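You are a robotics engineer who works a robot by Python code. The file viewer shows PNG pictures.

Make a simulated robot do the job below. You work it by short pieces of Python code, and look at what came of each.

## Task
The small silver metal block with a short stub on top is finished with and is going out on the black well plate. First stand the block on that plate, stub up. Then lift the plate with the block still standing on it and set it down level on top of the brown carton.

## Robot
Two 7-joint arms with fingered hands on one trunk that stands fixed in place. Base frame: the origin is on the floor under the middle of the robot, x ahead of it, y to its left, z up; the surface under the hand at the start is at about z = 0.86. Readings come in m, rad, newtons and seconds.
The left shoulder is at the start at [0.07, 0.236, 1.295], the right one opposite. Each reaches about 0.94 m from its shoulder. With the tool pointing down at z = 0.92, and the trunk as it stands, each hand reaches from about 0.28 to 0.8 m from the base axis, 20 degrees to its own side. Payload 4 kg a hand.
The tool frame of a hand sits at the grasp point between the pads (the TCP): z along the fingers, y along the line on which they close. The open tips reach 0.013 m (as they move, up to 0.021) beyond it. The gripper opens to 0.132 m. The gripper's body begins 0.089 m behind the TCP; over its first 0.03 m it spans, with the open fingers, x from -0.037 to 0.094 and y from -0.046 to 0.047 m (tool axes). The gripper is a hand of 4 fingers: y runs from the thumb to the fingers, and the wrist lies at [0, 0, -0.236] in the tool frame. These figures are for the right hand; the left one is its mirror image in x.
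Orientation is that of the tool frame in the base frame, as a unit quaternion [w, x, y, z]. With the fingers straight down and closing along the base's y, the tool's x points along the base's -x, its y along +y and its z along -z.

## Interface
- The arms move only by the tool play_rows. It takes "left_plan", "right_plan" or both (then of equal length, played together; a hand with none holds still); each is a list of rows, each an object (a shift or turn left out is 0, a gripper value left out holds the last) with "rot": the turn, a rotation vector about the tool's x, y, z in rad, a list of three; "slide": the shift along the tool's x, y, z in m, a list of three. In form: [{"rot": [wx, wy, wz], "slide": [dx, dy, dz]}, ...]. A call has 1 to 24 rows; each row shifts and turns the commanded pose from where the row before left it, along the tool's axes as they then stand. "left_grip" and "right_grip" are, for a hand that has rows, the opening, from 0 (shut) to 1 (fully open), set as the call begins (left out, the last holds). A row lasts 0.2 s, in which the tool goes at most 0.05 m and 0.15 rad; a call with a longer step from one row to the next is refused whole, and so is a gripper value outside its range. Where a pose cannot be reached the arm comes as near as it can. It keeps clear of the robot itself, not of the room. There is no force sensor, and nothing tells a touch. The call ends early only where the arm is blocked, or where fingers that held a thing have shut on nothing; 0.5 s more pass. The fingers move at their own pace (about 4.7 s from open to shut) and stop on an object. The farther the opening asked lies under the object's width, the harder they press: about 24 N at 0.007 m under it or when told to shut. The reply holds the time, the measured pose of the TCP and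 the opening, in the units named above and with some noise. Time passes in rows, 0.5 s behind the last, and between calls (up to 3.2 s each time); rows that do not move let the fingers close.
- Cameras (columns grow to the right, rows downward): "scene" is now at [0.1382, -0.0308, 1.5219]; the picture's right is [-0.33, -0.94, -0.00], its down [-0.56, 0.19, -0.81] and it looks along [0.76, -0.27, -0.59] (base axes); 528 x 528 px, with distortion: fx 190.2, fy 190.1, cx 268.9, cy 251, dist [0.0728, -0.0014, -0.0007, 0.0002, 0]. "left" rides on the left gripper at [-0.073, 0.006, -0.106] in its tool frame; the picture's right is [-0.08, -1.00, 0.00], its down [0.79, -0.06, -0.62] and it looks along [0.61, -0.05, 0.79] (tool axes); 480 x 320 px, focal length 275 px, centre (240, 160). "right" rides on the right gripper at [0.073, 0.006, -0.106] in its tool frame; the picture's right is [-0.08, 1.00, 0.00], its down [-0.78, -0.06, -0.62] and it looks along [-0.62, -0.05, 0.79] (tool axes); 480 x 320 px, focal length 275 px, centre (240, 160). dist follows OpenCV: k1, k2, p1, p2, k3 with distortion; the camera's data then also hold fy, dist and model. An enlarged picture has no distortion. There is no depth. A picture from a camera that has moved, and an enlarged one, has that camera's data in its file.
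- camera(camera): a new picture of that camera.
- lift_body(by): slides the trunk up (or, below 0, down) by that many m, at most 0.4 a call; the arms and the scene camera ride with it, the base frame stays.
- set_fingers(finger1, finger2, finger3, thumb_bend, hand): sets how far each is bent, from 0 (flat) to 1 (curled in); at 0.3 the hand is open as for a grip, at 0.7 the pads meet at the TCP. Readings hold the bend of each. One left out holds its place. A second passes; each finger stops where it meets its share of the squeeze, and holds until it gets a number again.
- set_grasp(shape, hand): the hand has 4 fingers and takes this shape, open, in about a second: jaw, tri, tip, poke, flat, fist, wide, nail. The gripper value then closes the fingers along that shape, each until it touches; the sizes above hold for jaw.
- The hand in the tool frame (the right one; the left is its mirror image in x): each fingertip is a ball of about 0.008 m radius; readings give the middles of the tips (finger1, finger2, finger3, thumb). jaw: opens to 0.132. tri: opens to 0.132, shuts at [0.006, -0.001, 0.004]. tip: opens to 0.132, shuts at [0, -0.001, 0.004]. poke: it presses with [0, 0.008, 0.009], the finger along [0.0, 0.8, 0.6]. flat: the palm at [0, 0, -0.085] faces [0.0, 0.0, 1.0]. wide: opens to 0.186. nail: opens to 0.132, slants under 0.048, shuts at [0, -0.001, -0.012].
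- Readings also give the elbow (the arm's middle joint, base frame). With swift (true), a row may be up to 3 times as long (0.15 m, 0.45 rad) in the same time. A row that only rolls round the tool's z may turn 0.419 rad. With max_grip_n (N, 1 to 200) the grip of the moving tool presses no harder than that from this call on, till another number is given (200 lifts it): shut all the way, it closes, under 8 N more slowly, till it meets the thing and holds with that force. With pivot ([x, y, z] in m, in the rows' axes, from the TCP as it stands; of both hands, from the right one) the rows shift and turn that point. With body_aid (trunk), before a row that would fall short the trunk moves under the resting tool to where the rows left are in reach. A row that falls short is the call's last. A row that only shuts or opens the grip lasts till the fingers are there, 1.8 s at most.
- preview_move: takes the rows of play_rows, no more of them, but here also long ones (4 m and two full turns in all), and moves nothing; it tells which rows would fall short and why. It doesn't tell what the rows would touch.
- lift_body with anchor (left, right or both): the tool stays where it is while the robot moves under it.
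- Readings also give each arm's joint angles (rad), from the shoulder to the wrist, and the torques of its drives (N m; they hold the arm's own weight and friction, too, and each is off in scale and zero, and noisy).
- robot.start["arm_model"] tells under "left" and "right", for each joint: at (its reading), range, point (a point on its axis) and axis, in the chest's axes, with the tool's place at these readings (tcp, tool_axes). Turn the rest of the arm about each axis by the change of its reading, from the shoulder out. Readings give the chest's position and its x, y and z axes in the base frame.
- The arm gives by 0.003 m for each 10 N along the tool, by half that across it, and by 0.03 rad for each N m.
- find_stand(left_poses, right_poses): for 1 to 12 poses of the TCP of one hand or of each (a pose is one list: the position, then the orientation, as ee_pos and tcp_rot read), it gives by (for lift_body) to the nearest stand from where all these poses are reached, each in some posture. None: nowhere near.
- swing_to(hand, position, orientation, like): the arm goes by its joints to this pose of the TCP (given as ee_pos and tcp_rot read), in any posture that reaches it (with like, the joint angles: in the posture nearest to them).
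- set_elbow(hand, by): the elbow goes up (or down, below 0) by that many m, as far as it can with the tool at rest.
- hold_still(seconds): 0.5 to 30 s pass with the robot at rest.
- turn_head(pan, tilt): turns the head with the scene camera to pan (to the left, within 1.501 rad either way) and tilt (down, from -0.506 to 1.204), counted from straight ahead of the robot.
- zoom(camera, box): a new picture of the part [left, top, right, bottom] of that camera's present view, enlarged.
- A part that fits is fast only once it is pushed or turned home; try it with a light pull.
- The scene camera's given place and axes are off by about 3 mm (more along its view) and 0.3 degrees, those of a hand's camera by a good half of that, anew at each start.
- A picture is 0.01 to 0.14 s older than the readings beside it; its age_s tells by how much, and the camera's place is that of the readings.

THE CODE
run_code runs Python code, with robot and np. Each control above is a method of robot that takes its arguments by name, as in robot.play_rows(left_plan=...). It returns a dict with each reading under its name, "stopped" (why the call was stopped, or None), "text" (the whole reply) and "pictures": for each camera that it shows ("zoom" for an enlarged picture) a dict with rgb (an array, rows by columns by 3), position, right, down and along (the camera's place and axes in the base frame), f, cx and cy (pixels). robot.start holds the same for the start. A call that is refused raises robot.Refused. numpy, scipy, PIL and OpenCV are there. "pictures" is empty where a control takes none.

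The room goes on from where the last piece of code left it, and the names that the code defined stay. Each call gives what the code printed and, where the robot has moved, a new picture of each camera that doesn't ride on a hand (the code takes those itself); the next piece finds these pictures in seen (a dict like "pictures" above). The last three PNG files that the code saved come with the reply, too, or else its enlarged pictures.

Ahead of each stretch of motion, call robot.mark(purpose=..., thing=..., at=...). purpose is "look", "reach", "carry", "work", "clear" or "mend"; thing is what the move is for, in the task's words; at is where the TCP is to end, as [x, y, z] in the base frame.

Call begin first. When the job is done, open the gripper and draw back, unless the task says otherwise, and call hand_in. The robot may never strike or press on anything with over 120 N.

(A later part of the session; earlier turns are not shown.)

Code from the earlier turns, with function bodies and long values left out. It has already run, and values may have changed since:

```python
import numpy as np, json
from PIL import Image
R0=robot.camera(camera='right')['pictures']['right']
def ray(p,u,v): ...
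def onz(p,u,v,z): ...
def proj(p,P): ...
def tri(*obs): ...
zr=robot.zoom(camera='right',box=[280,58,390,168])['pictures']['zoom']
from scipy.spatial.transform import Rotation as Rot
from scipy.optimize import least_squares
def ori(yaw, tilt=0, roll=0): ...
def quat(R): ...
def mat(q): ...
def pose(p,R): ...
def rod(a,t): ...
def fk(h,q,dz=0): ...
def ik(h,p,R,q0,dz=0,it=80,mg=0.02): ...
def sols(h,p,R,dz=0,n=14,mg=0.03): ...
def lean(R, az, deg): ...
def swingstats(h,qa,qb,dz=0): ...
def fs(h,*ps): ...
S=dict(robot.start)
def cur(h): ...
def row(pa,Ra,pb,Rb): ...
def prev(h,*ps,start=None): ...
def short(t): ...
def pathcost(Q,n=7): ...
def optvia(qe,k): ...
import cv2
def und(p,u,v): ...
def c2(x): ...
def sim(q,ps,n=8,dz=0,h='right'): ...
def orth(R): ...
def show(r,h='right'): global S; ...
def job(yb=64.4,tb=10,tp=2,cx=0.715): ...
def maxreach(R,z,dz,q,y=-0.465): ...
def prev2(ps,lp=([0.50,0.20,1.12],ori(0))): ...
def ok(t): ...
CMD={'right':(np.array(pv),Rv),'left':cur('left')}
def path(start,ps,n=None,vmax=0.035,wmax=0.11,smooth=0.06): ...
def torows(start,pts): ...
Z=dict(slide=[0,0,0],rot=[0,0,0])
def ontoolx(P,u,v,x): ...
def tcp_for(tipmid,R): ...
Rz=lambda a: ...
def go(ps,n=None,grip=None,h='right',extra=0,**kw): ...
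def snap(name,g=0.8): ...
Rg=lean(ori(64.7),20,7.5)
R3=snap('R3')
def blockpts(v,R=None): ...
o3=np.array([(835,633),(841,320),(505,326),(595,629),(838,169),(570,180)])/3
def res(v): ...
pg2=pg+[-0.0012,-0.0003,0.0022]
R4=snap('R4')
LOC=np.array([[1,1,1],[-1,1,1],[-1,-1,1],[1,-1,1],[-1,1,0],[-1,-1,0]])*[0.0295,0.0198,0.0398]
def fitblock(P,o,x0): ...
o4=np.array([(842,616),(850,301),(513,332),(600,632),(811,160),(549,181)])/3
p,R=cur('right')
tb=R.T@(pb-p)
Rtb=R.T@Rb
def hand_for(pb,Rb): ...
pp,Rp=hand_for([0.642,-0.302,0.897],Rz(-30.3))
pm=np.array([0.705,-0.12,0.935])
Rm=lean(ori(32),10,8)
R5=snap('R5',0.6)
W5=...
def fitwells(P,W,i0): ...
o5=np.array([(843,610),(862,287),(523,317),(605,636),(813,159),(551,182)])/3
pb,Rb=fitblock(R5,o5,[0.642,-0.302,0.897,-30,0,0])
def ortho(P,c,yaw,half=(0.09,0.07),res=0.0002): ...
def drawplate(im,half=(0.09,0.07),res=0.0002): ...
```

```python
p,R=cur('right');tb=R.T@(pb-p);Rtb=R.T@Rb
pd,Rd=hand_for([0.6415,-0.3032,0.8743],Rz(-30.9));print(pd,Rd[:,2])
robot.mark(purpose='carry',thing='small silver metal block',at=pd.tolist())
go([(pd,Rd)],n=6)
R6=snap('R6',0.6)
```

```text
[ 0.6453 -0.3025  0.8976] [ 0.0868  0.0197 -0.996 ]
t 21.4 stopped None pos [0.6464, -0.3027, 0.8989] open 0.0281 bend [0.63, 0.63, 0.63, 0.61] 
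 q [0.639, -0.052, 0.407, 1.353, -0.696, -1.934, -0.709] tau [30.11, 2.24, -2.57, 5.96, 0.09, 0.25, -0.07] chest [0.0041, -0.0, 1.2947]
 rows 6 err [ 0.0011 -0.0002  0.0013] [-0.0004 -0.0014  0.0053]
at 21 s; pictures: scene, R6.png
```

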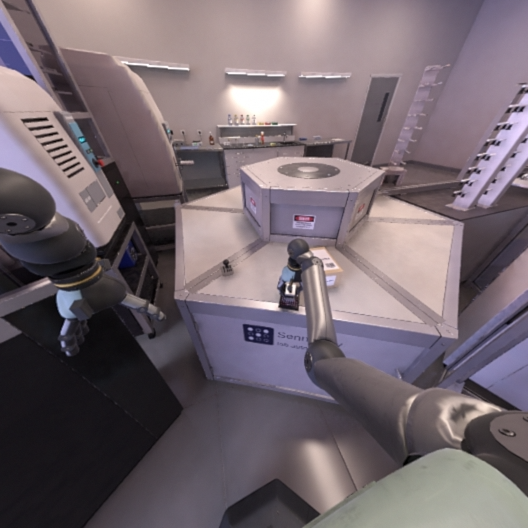

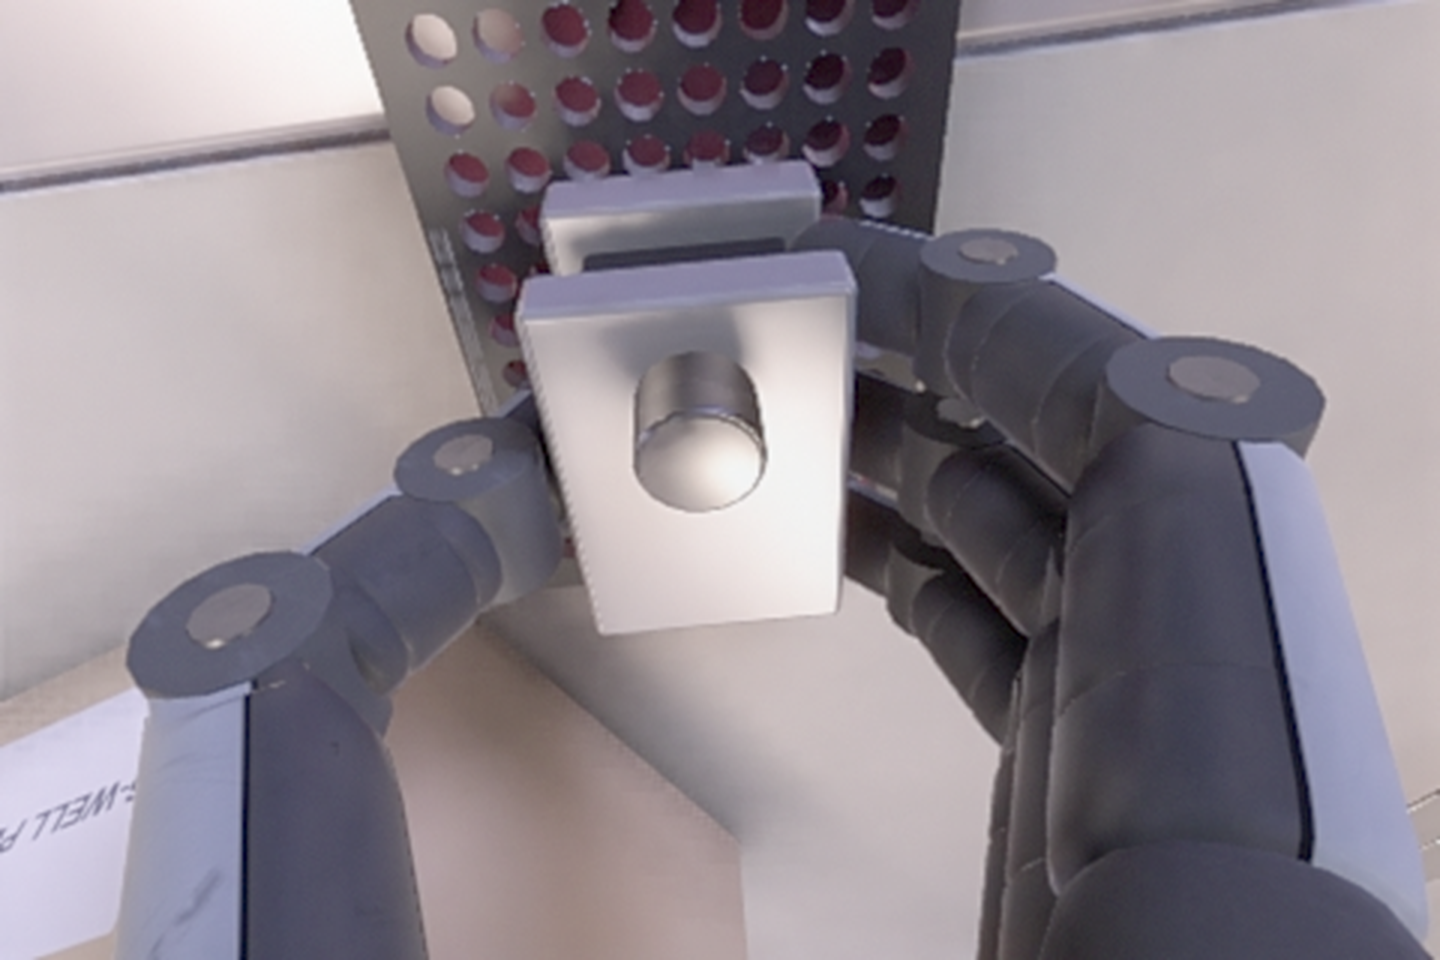

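```python
robot.mark(purpose='clear',thing='small silver metal block',at=pd.tolist())
r=robot.play_rows(right_plan=[Z],right_grip=0.8);show(r);print(S['right_fingertips'],cur('right')[0]-CMD['right'][0])
R7=snap('R7',0.6)
```

```text
t 23.9 stopped None pos [0.6463, -0.3031, 0.8989] open 0.1058 bend [0.38, 0.38, 0.38, 0.38] 
 q [0.639, -0.051, 0.408, 1.353, -0.696, -1.934, -0.709] tau [29.05, 1.9, -2.21, 5.94, 0.03, 0.2, -0.16] chest [0.004, 0.0002, 1.2947]
[[0.0234, 0.061, 0.006], [0.0002, 0.0596, 0.0063], [-0.0229, 0.06, 0.0059], [-0.0008, -0.0615, 0.0047]] [ 0.001  -0.0006  0.0013]
at 24 s; pictures: scene, R7.png
```

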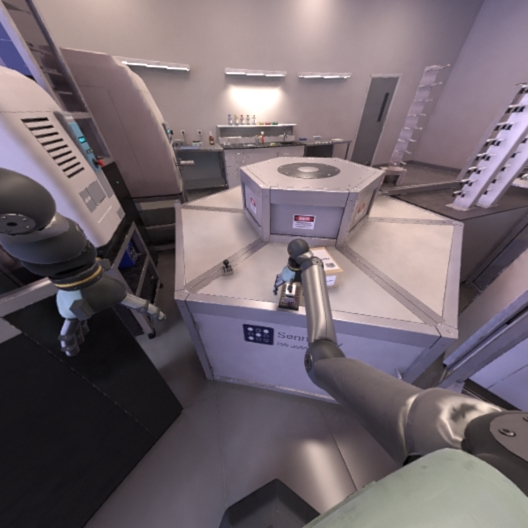

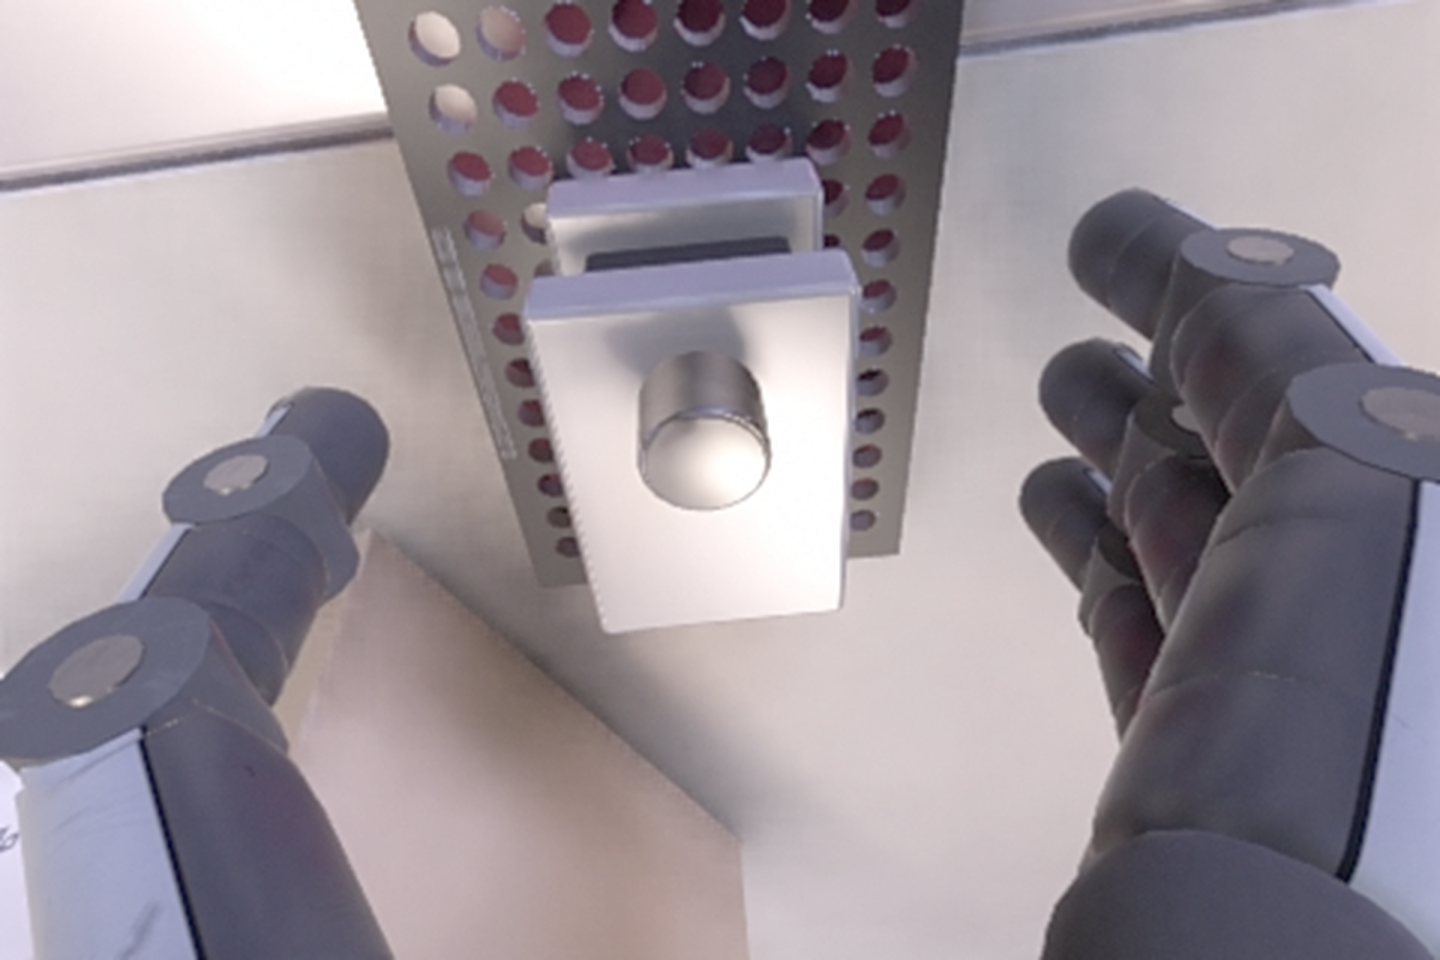

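```python
W7={(0,0):(434,39),(0,1):(501,33),(0,2):(567,28),(1,0):(453,109),(1,1):(516,103),(1,2):(579,98),(1,3):(642,93),(1,4):(705,87),(1,5):(767,82),(1,6):(830,76),(1,7):(893,71),(2,0):(470,172),(2,7):(888,134),(3,0):(485,230),(3,7):(885,193),(4,0):(499,281),(4,7):(880,246),(5,7):(877,295),(6,7):(874,340),(8,7):(868,420),(9,7):(866,455),(10,7):(863,489),(11,7):(861,520),(11,0):(570,546)}
pl=fitwells(R7,W7,0)
print('far corners',[Rz(pl[3]).T@(onz(R7,u/3,v/3,pl[2])-pl[:3]) for u,v in [(540,587),(899,553),(355,0),(965,0)]])
o7=np.array([(842,609),(861,290),(523,320),(605,634),(812,158),(551,181)])/3
fitblock(R7,o7,[0.642,-0.302,0.875,-30,0,0])
# fingertip outlines -> camera offset in the tool frame
from scipy.ndimage import map_coordinates
p,R=cur('right');g=R7['rgb'].astype(float).mean(2)
tips=np.array([[0.023,0.0602,0.006],[0,0.0602,0.006],[-0.023,0.0602,0.006],[0,-0.0616,0.0047]])
E=[]
for k,tp in enumerate(tips):
    c=proj(R7,p+R@tp)
    for a in np.radians(np.arange(165,265,8) if k<3 else np.arange(270,375,8)):
        rr_=np.arange(8,30,0.1);uv=c+np.outer(rr_,[np.cos(a),np.sin(a)])
        v=map_coordinates(g,[uv[:,1]-0.5,uv[:,0]-0.5],order=1);th=(v[:20].mean()+v[-20:].mean())/2
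        E.append((k,uv[np.argmax(v>th)]))
def rs(v,rad=None):
    out=[]
    for k,uv in E:
        o,d=ray(R7,*uv);o=R.T@(o-p)+v[:3];d=R.T@d
        out.append(np.linalg.norm(np.cross(tips[k]-o,d))-(v[3] if k<3 else v[4]))
    return np.array(out)*1000
s=least_squares(rs,[0,0,0,0.008,0.008],loss='soft_l1',f_scale=0.2);print('cam offset in tool, radii',s.x*1000,np.abs(s.fun).max())
print('carton',onz(R7,372/3,531/3,0.8605),onz(R7,740/3,840/3,0.8605),onz(R5,743/3,762/3,0.8605),onz(R5,38/3,622/3,0.8605))
for z in (0.957,0.96,0.963):print(z,[onz(R0,u/2,v/2,z) for u,v in [(559,306),(533,471),(366,467),(347,298)]])
print([onz(R0,u/2,v/2,0.86) for u,v in [(547,236),(370,231)]])
```

```text
0 [  0.6411  -0.3032   0.8751 -30.8443] 0.34738941608162577
far corners [array([ 0.0616, -0.0404,  0.    ]), array([0.0614, 0.0407, 0.    ]), array([-0.0549, -0.0403,  0.    ]), array([-0.0487,  0.0407,  0.    ])]
block [  0.6415  -0.3033   0.8749 -30.7497   0.6911   0.0472] res 0.6746493262498348
cam offset in tool, radii [-1.54    2.2596  1.4679  7.3681  8.722 ] 2.3251013019350886
carton [ 0.6464 -0.3984  0.8605] [ 0.8349 -0.4211  0.8605] [ 0.8359 -0.4211  0.8605] [ 0.6261 -0.5406  0.8605]
0.957 [array([ 0.6481, -0.3952,  0.957 ]), array([ 0.8363, -0.4171,  0.957 ]), array([ 0.8181, -0.5693,  0.957 ]), array([ 0.6294, -0.5436,  0.957 ])]
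0.96 [array([ 0.6459, -0.3955,  0.96  ]), array([ 0.8322, -0.4172,  0.96  ]), array([ 0.8142, -0.568 ,  0.96  ]), array([ 0.6273, -0.5425,  0.96  ])]
0.963 [array([ 0.6436, -0.3959,  0.963 ]), array([ 0.8282, -0.4174,  0.963 ]), array([ 0.8103, -0.5667,  0.963 ]), array([ 0.6252, -0.5415,  0.963 ])]
[array([ 0.6463, -0.3942,  0.86  ]), array([ 0.6298, -0.5426,  0.86  ])]
at 24 s; pictures: none, as the robot has not moved
```

```python
CC=np.array([0.7305,-0.4815,0.91]);CH=np.array([0.095,0.076,0.05]);CR=Rz(-7)
def clear(p,R):
    pts=[[x,y,0.014] for x in np.linspace(-.064,.064,7) for y in (-.043,.043)]+[[x,-0.06,0.012] for x in (-.01,.01)]+[[x,-0.073,-0.05] for x in (-.012,.012)]
    W=(p+np.array(pts)@R.T-CC)@CR
    return np.linalg.norm(np.clip(np.abs(W)-CH,0,None),axis=1).min()
Rq=ori(-30.8,1);pq=np.array([0.6413,-0.3030,0.8738])+Rq@np.array([0.001,0.0005,0])
def carry(tp=1,x=0.72):
    return [([0.650,-0.302,0.897],ori(-30.8,tp)),([0.712,-0.312,0.975],ori(-20,tp)),([0.724,-0.37,0.996],ori(-12,tp)),([x,-0.476,0.992],ori(-7,tp))]
pts=path((pq,Rq),carry(),n=22,vmax=0.02,smooth=0.08)
print([round(clear(*x),3) for x in pts])
t=robot.preview_move(right_plan=torows(CMD['right'],[(pq,Rq)]+pts+[(pts[-1][0]-[0,0,0.019],pts[-1][1])]))['text'];print(short(t))
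sim(np.array(S['right_joint angles']),[(pq,Rq)]+carry());
if t.startswith('every'):
    robot.mark(purpose='reach',thing='black well plate',at=pq.tolist())
    go([(pq,Rq)],n=6);print(S['right_fingertips'])
    R8=snap('R8',0.6)
```

```text
[np.float64(0.026), np.float64(0.027), np.float64(0.027), np.float64(0.023), np.float64(0.024), np.float64(0.03), np.float64(0.03), np.float64(0.03), np.float64(0.026), np.float64(0.02), np.float64(0.014), np.float64(0.015), np.float64(0.017), np.float64(0.019), np.float64(0.02), np.float64(0.02), np.float64(0.019), np.float64(0.019), np.float64(0.018), np.float64(0.017), np.float64(0.017), np.float64(0.017)]
every row is in reach
[ 0.641 -0.302  0.874] [ 0.65 -0.    0.33  1.23 -0.67 -1.91 -0.66] err 0.0001 q6min -1.93
[ 0.65  -0.302  0.897] [ 0.7  -0.01  0.34  1.22 -0.66 -1.95 -0.67] err 0.0000 q6min -1.95
[ 0.712 -0.312  0.975] [ 0.98  0.06  0.31  0.91 -0.67 -1.94 -0.81] err 0.0000 q6min -1.96
[ 0.724 -0.37   0.996] [ 1.1   0.18  0.31  0.73 -0.71 -1.88 -0.98] err 0.0002 q6min -1.93
[ 0.72  -0.476  0.992] [ 1.25  0.39  0.19  0.39 -0.6  -1.67 -1.27] err 0.0000 q6min -1.86
t 25.4 stopped None pos [0.6412, -0.3025, 0.8757] open 0.1063 bend [0.38, 0.38, 0.38, 0.38] 
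 q [0.641, -0.012, 0.344, 1.262, -0.675, -1.922, -0.668] tau [28.51, 1.71, -1.25, 6.24, -0.04, 0.02, -0.22] chest [0.0042, 0.0001, 1.2947]
 rows 6 err [ 0.0005 -0.0004  0.0019] [-0.0003 -0.0032  0.0035]
[[0.0234, 0.061, 0.006], [0.0003, 0.0613, 0.0063], [-0.0229, 0.06, 0.0059], [0.0, -0.063, 0.004]]
at 25 s; pictures: scene, R8.png
```

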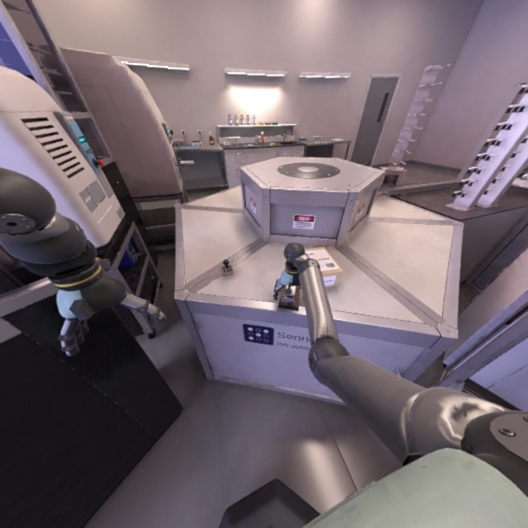

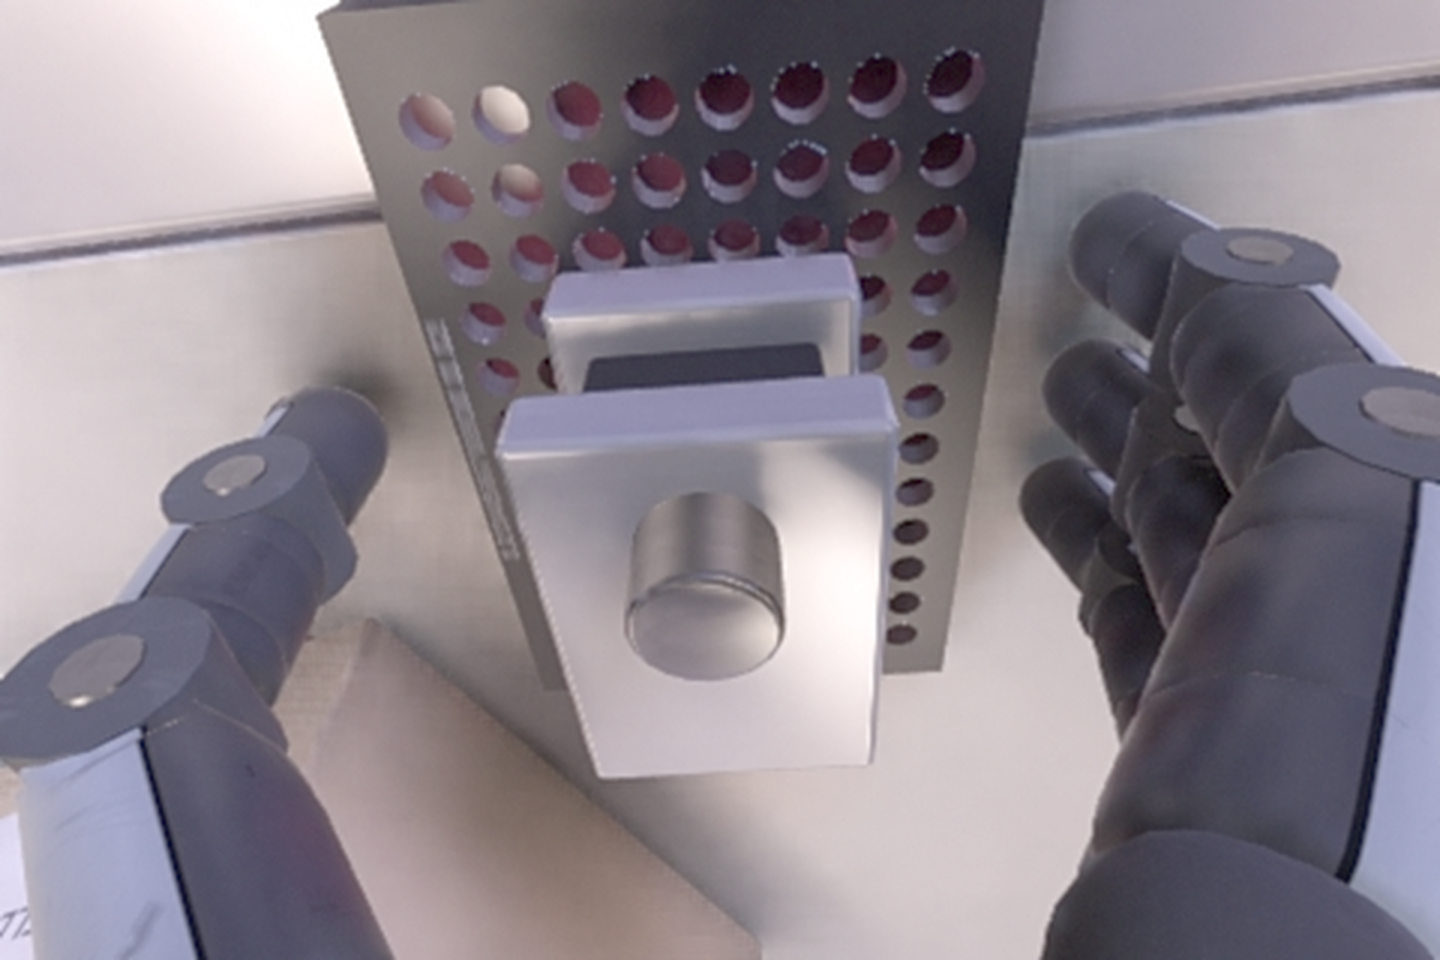

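```python
pq2=pq+[0,0,-0.0012]
go([(pq2,Rq)],n=3,grip=0.0,extra=4,max_grip_n=20);print(S['right_fingertips'])
R9=snap('R9',0.6)
```

```text
t 28.8 stopped None pos [0.641, -0.3023, 0.8742] open 0.0754 bend [0.47, 0.47, 0.47, 0.47] 
 q [0.639, -0.014, 0.347, 1.264, -0.675, -1.92, -0.67] tau [27.0, 2.68, -1.35, 5.59, -0.02, -0.12, -0.19] chest [0.0048, -0.0003, 1.2937]
 rows 7 err [ 0.0003 -0.0002  0.0016] [ 0.0022 -0.0018  0.003 ]
[[0.0231, 0.0455, 0.0045], [0.0, 0.0447, 0.005], [-0.0231, 0.0452, 0.0049], [0.0001, -0.0475, 0.0034]]
at 29 s; pictures: scene, R9.png
```

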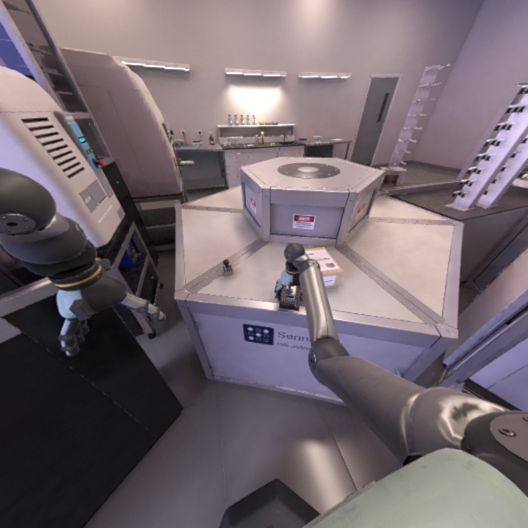

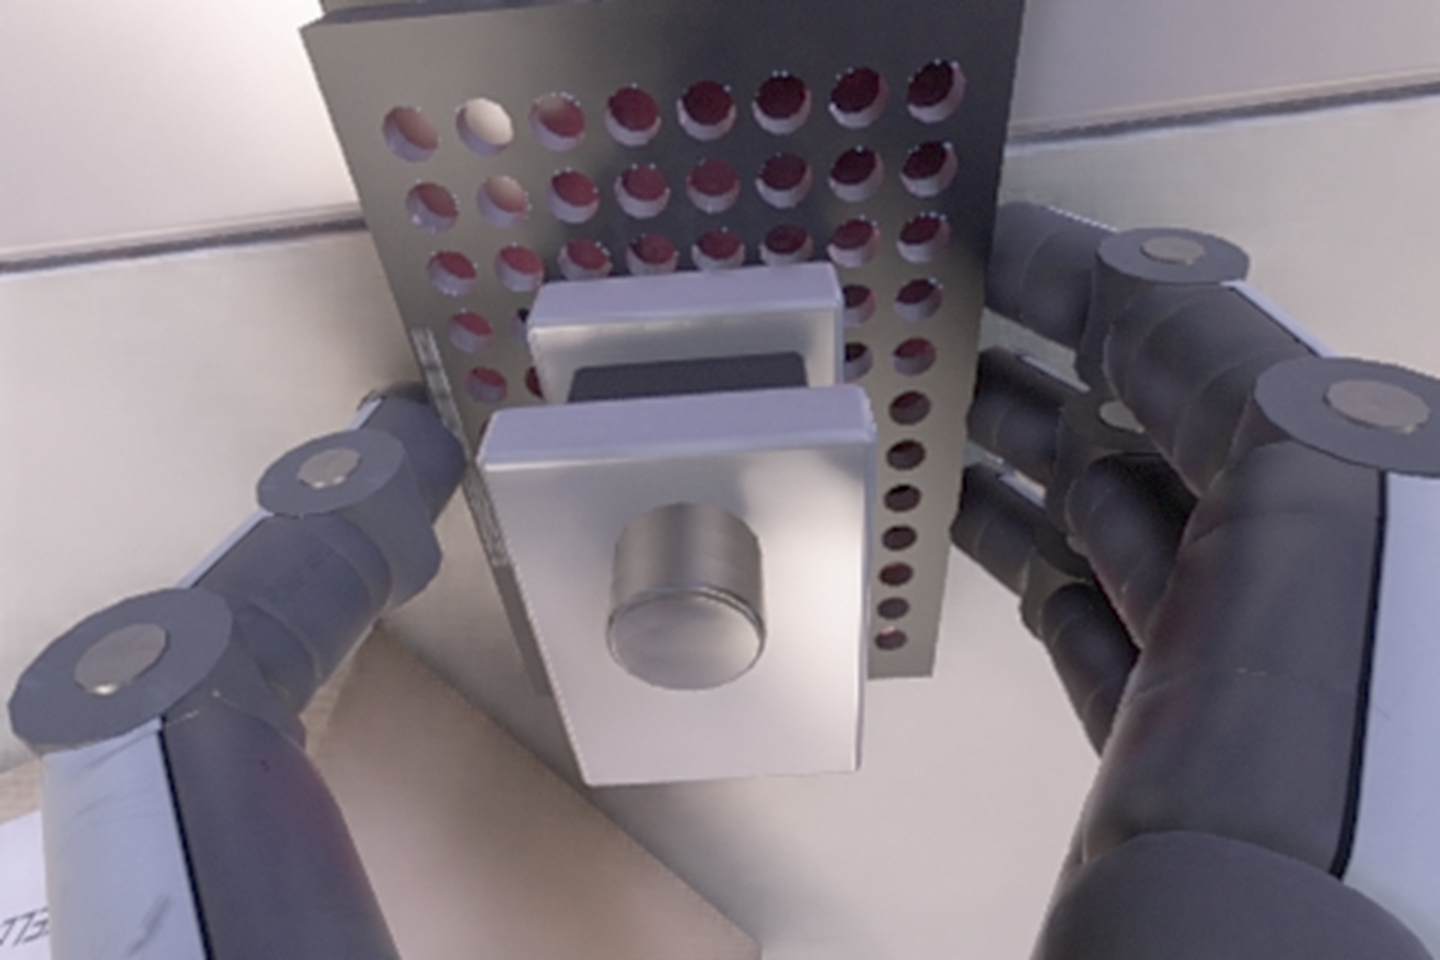

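```python
robot.mark(purpose='carry',thing='black well plate with the block on it',at=[0.72,-0.476,0.973])
go([([0.646,-0.302,0.893],Rq)],n=5);print(S['right_fingertips'])
R10=snap('R10',0.6)
```

```text
t 30.8 stopped stopped in row 5 (right hand): the held thing left the tool; the commanded pose is now the measured one pos [0.6462, -0.3027, 0.8969] open 0.0321 bend [0.62, 0.61, 0.61, 0.61] 
 q [0.677, -0.024, 0.361, 1.272, -0.667, -1.963, -0.684] tau [25.41, 1.91, -1.13, 4.47, 0.02, -0.22, -0.27] chest [0.0042, 0.0008, 1.2942]
 rows 5 err [ 0.0002 -0.0007  0.0039] [ 0.005  -0.0067  0.0055]
[[0.0227, 0.0224, 0.004], [0.0008, 0.0226, 0.0062], [-0.0229, 0.0227, 0.0049], [0.0001, -0.0214, 0.0019]]
at 31 s; pictures: scene, R10.png
```

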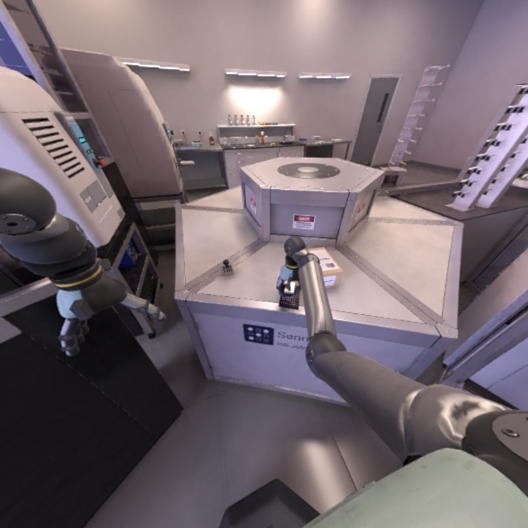

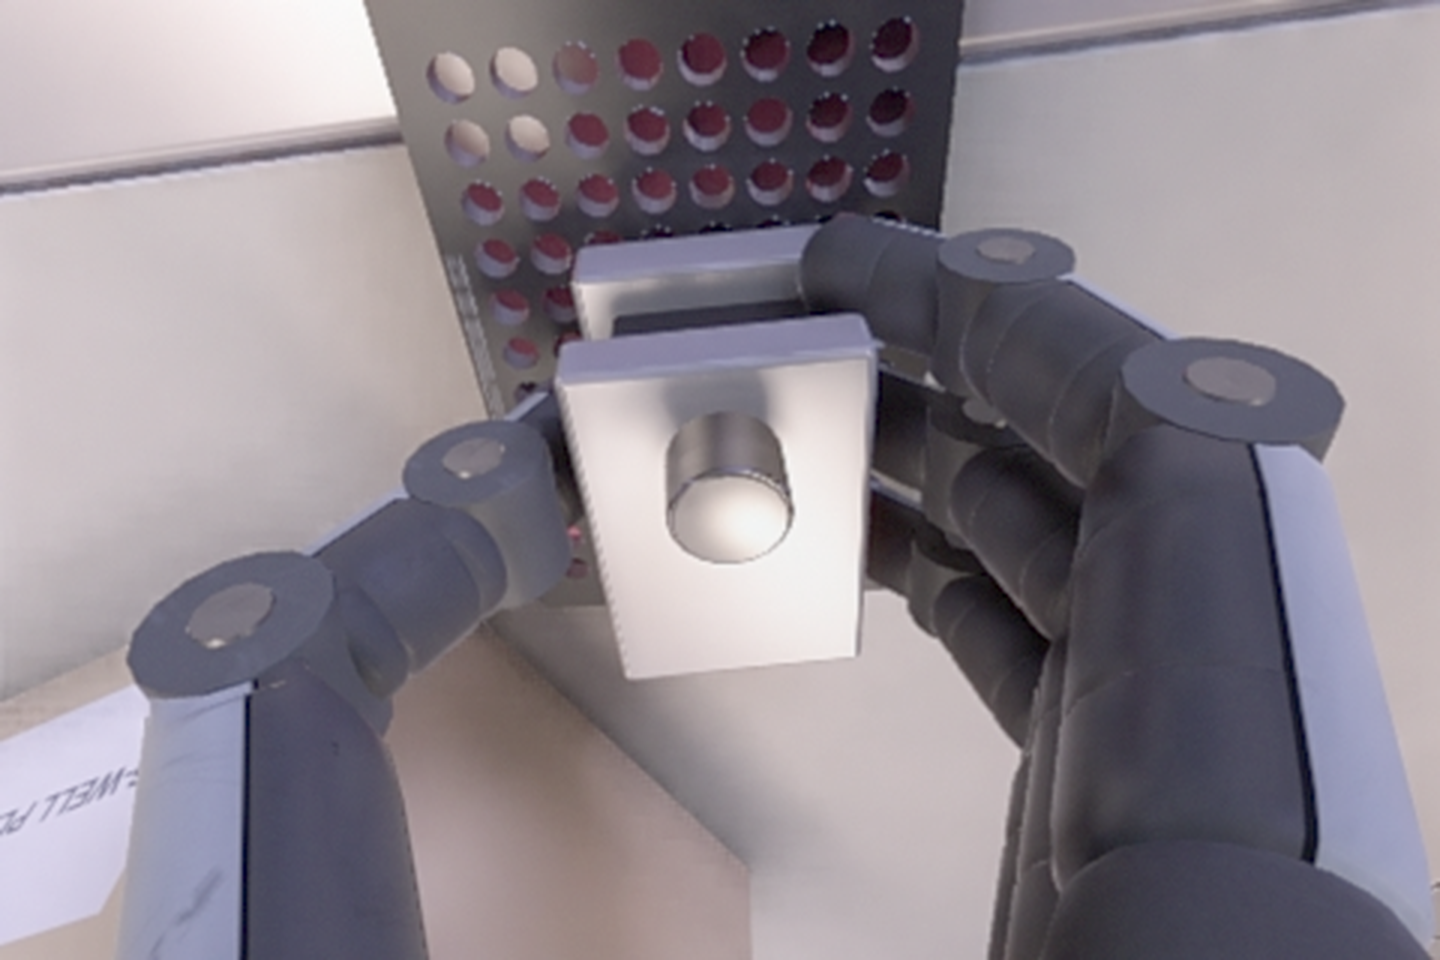

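```python
CMD['right']=cur('right')
W10={(0,0):(450,77),(0,1):(513,72),(0,2):(576,67),(0,3):(639,62),(0,4):(702,58),(0,5):(766,53),(0,6):(830,48),(0,7):(894,43),(1,0):(467,143),(1,1):(527,138),(1,2):(587,134),(1,3):(647,129),(1,4):(708,125),(1,5):(768,120),(1,6):(829,116),(1,7):(891,111),(2,0):(483,203),(2,7):(887,173),(3,0):(497,257),(4,0):(510,306),(5,0):(521,352)}
pl10=fitwells(R10,W10,0)
o10=np.array([(857,655),(877,350),(556,380),(627,680),(832,224),(579,248)])/3
pb,Rb=fitblock(R10,o10,[0.642,-0.302,0.875,-30,0,0]);print('block on plate',Rz(pl10[3]).T@(pb-pl10[:3]))
W9={(0,0):(410,132),(0,1):(484,126),(0,2):(558,121),(0,3):(632,115),(0,4):(707,109),(0,5):(782,103),(0,6):(858,97),(0,7):(936,91),(1,0):(432,206),(1,1):(502,201),(1,2):(572,196),(1,3):(642,190),(1,4):(713,185),(1,5):(784,179),(1,6):(856,173),(1,7):(929,168),(2,0):(452,272),(2,7):(923,236),(3,0):(470,331),(3,7):(918,299),(4,0):(486,384),(4,7):(914,355),(5,7):(909,407),(6,7):(906,454),(7,7):(902,497),(8,7):(899,537),(9,7):(896,573),(10,7):(893,607),(11,7):(891,639)}
fitwells(R9,W9,0)
im=cv2.resize(np.clip(255*(R7['rgb']/255.)**0.6,0,255).astype(np.uint8),None,fx=6,fy=6,interpolation=cv2.INTER_CUBIC)
for k,uv in E: cv2.circle(im,(int(uv[0]*6),int(uv[1]*6)),2,(255,0,0),-1)
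Image.fromarray(np.hstack([im[330:1130,450:900],im[330:1130,1950:2500]])).save('tips.png')
im=cv2.resize(np.clip(255*(R9['rgb']/255.)**0.5,0,255).astype(np.uint8),None,fx=6,fy=6,interpolation=cv2.INTER_CUBIC)
Image.fromarray(np.hstack([im[330:1230,550:1100],im[330:1230,1750:2400]])).save('grip9.png')
zz=robot.zoom(camera='scene',box=[268,272,310,314])['pictures']['zoom'];Image.fromarray(zz['rgb']).save('zz.png')
```

```text
0 [  0.6471  -0.3047   0.8749 -31.1378] 0.3361032600625009
block [  0.6533  -0.3052   0.8757 -30.9935   0.0537  -2.5071] res 1.4878570972938974
block on plate [0.0056 0.0028 0.0008]
0 [  0.6406  -0.3046   0.8751 -30.7153] 0.39522701438852437
at 31 s; pictures: tips.png, grip9.png, zz.png
```

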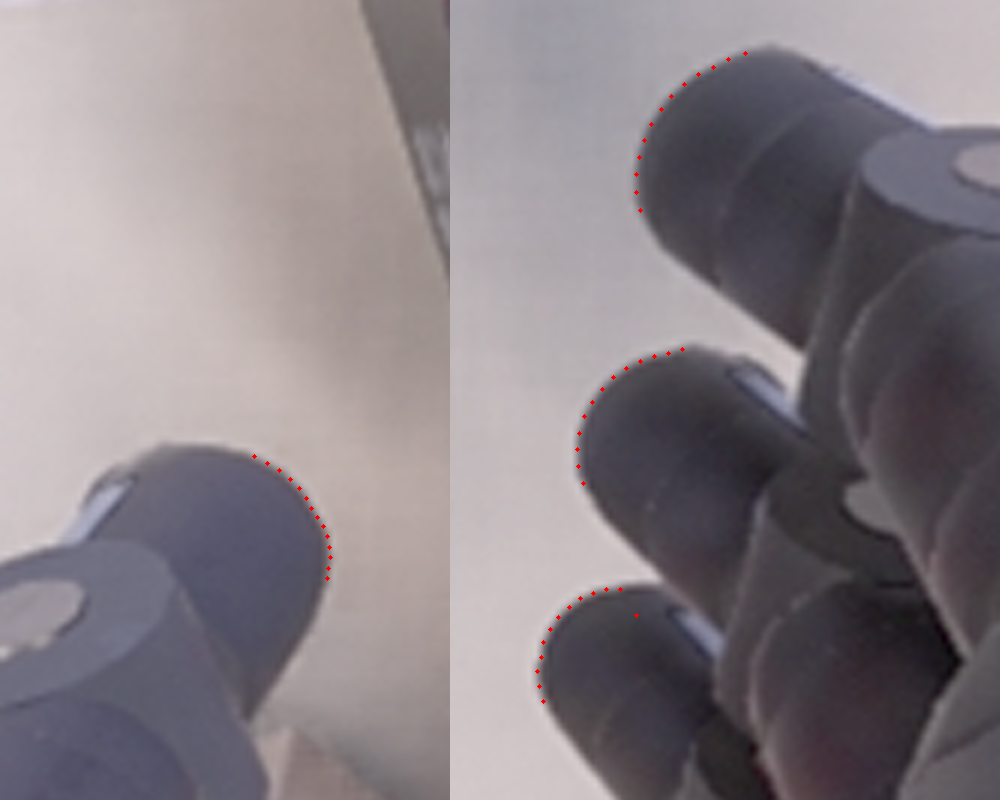

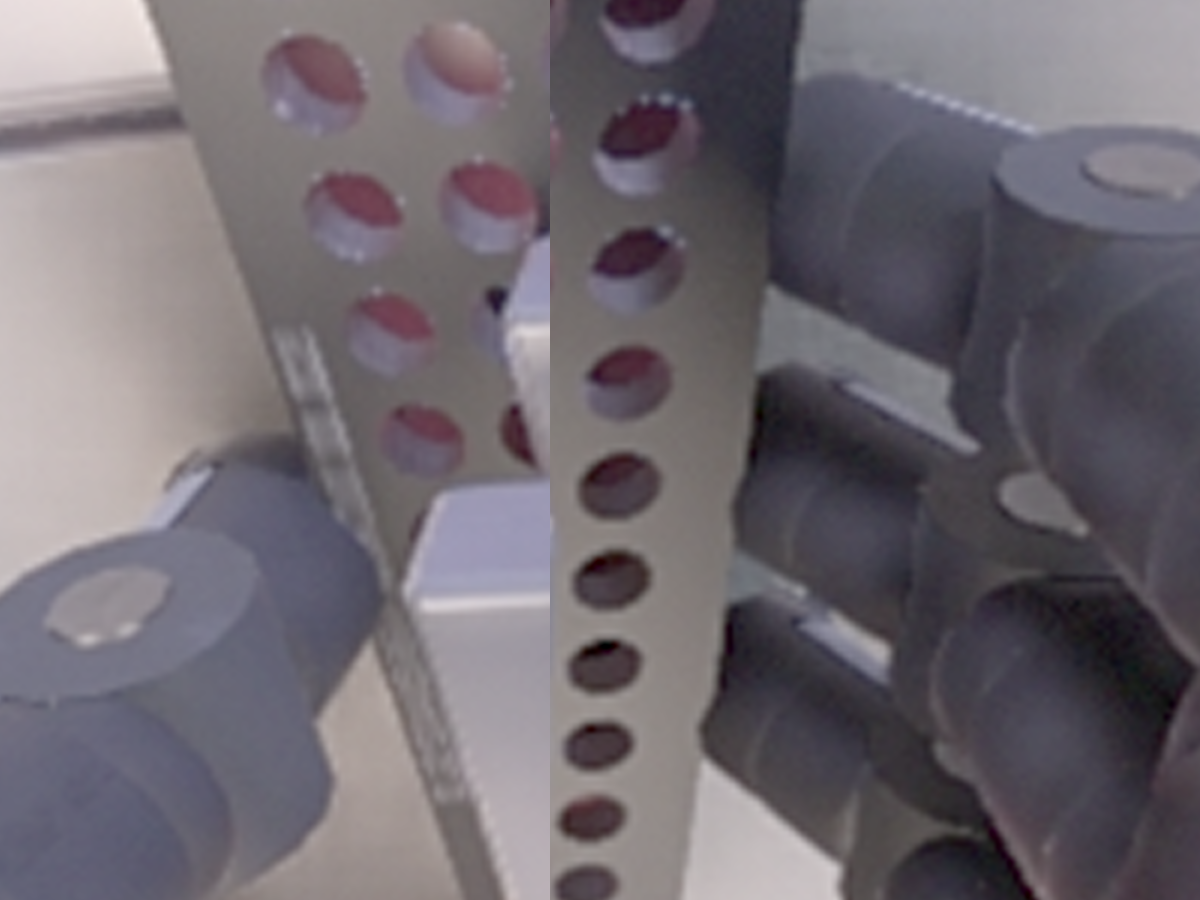

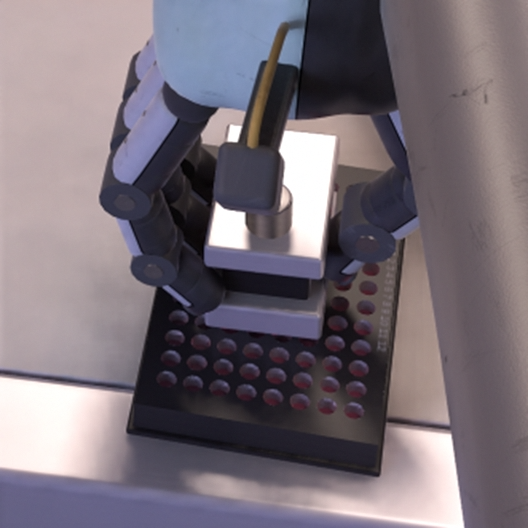

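```python
robot.mark(purpose='mend',thing='black well plate',at=[0.650,-0.306,0.872])
r=robot.play_rows(right_plan=[Z],right_grip=0.76);show(r);print(S['right_fingertips'],cur('right')[0]-CMD['right'][0])
R11=snap('R11',0.6)
zz=robot.zoom(camera='scene',box=[268,274,308,314])['pictures']['zoom'];Image.fromarray(np.clip(255*(zz['rgb']/255.)**0.6,0,255).astype(np.uint8)).resize((1056,1056),Image.LANCZOS).save('zz.png')
```

```text
t 33.2 stopped None pos [0.6482, -0.3018, 0.894] open 0.0992 bend [0.4, 0.4, 0.4, 0.4] 
 q [0.674, -0.021, 0.354, 1.267, -0.668, -1.958, -0.681] tau [29.8, 1.75, -1.69, 5.95, 0.03, 0.08, -0.17] chest [0.0047, 0.0007, 1.2939]
[[0.0232, 0.0575, 0.0053], [0.0002, 0.058, 0.0048], [-0.0231, 0.0573, 0.0052], [-0.0002, -0.0588, 0.0037]] [ 0.002   0.0009 -0.0029]
at 33 s; pictures: scene, R11.png, zz.png
```

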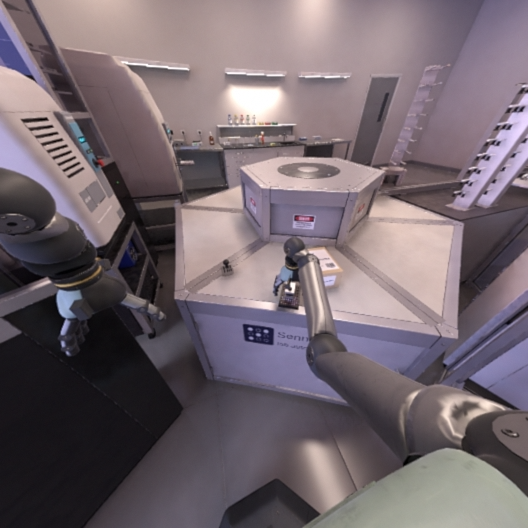

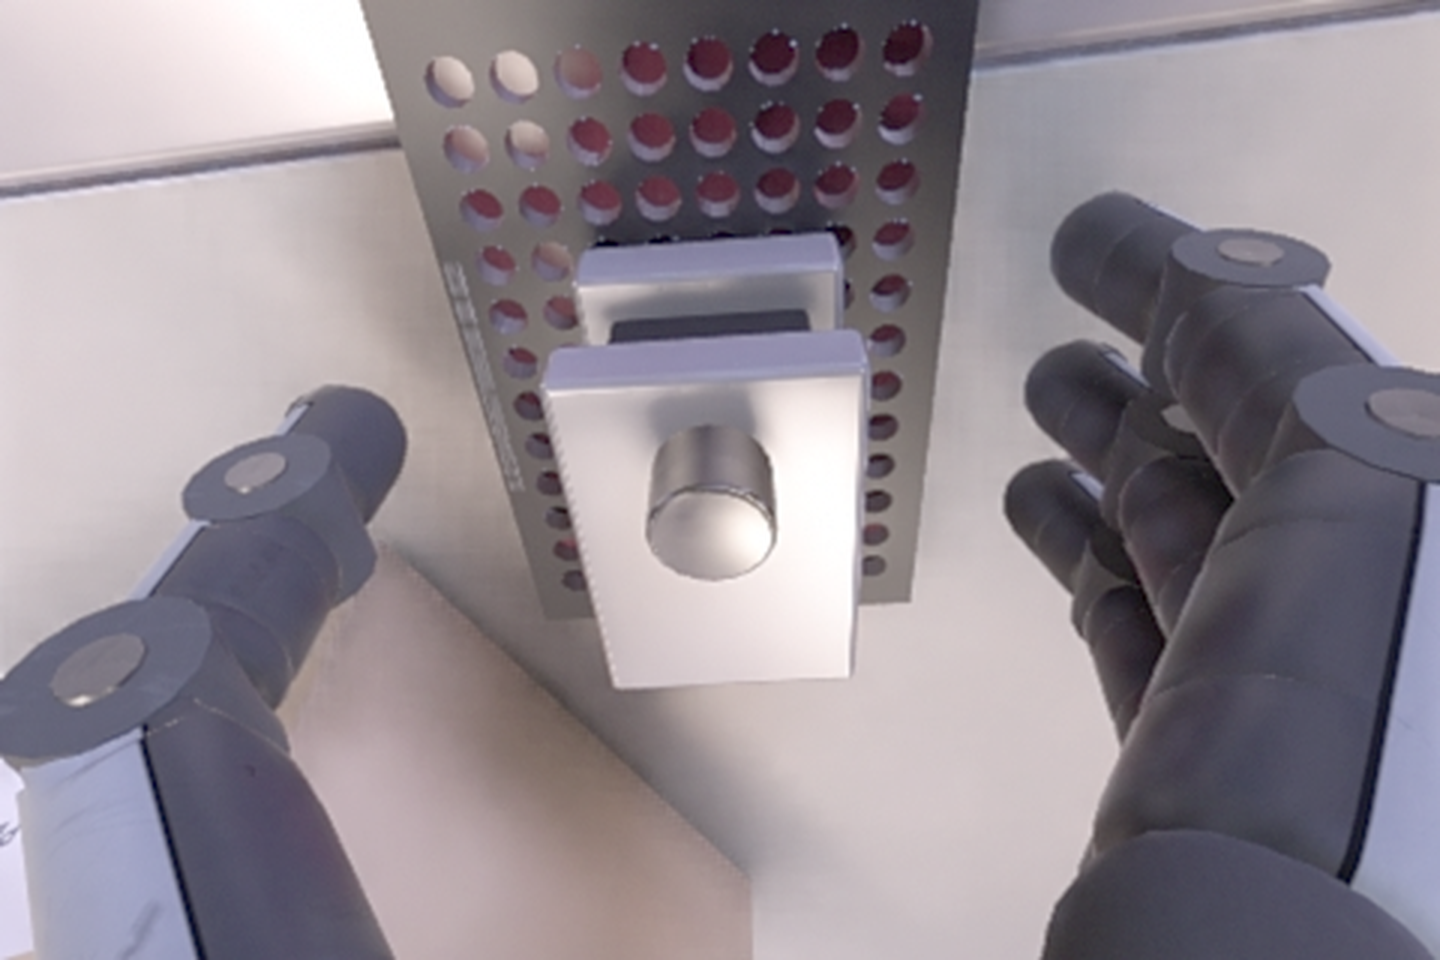

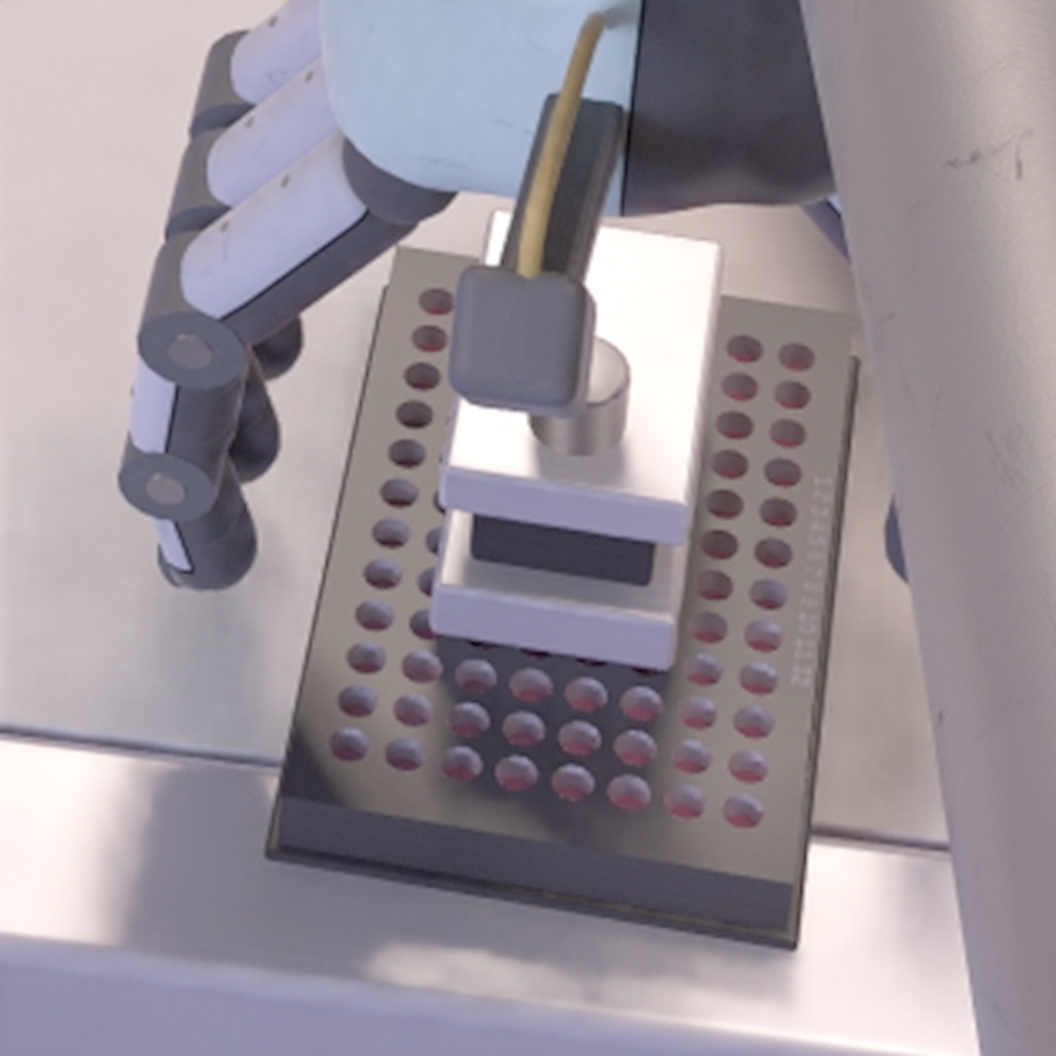

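```python
CMD['right']=cur('right')
W11={(0,0):(449,81),(0,1):(513,76),(0,2):(578,72),(0,3):(643,67),(0,4):(708,62),(0,5):(773,57),(0,6):(839,52),(0,7):(906,48),(1,0):(466,148),(1,1):(527,144),(1,2):(589,140),(1,3):(651,136),(1,4):(713,131),(1,5):(775,127),(1,6):(838,123),(1,7):(901,119),(2,0):(481,209),(2,7):(897,182),(3,0):(496,265),(3,7):(893,239),(4,0):(508,315),(4,7):(890,292),(5,0):(520,361),(5,7):(886,340),(11,7):(871,565)}
pl11=fitwells(R11,W11,0)
o11=np.array([(851,677),(868,369),(542,388),(613,689),(836,232),(583,249)])/3
pb,Rb=fitblock(R11,o11,[0.642,-0.302,0.875,-30,0,0]);bo=Rz(pl11[3]).T@(pb-pl11[:3]);print('block on plate',bo)
Rq=ori(pl11[3],0.5)
pq=pl11[:3]+Rz(pl11[3])@np.array([0.0045,0.0020,0]);pq[2]=0.8712;print(pq)
robot.mark(purpose='mend',thing='black well plate',at=pq.tolist())
go([(pq,Rq)],n=6);print(S['right_fingertips'])
R12=snap('R12',0.6)
zz=robot.zoom(camera='scene',box=[268,274,308,314])['pictures']['zoom'];Image.fromarray(np.clip(255*(zz['rgb']/255.)**0.6,0,255).astype(np.uint8)).resize((1056,1056),Image.LANCZOS).save('zz.png')
```

```text
0 [  0.6463  -0.3056   0.8752 -31.2106] 0.3690981227531367
block [  0.6525  -0.3063   0.8749 -31.1594   0.1682   0.3027] res 0.7612343098348049
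block on plate [ 0.0056  0.0026 -0.0004]
[ 0.6512 -0.3062  0.8712]
t 34.7 stopped None pos [0.648, -0.3056, 0.8729] open 0.0992 bend [0.39, 0.4, 0.4, 0.4] 
 q [0.67, 0.009, 0.335, 1.201, -0.66, -1.897, -0.67] tau [27.09, 2.45, -1.21, 5.1, -0.04, 0.27, -0.09] chest [0.004, 0.0, 1.2956]
 rows 6 err [-0.0032  0.0006  0.0017] [ 0.0023 -0.0002  0.0063]
[[0.0232, 0.0575, 0.0053], [0.0002, 0.058, 0.0048], [-0.0229, 0.0577, 0.0056], [0.0002, -0.0601, 0.0044]]
at 35 s; pictures: scene, R12.png, zz.png
```

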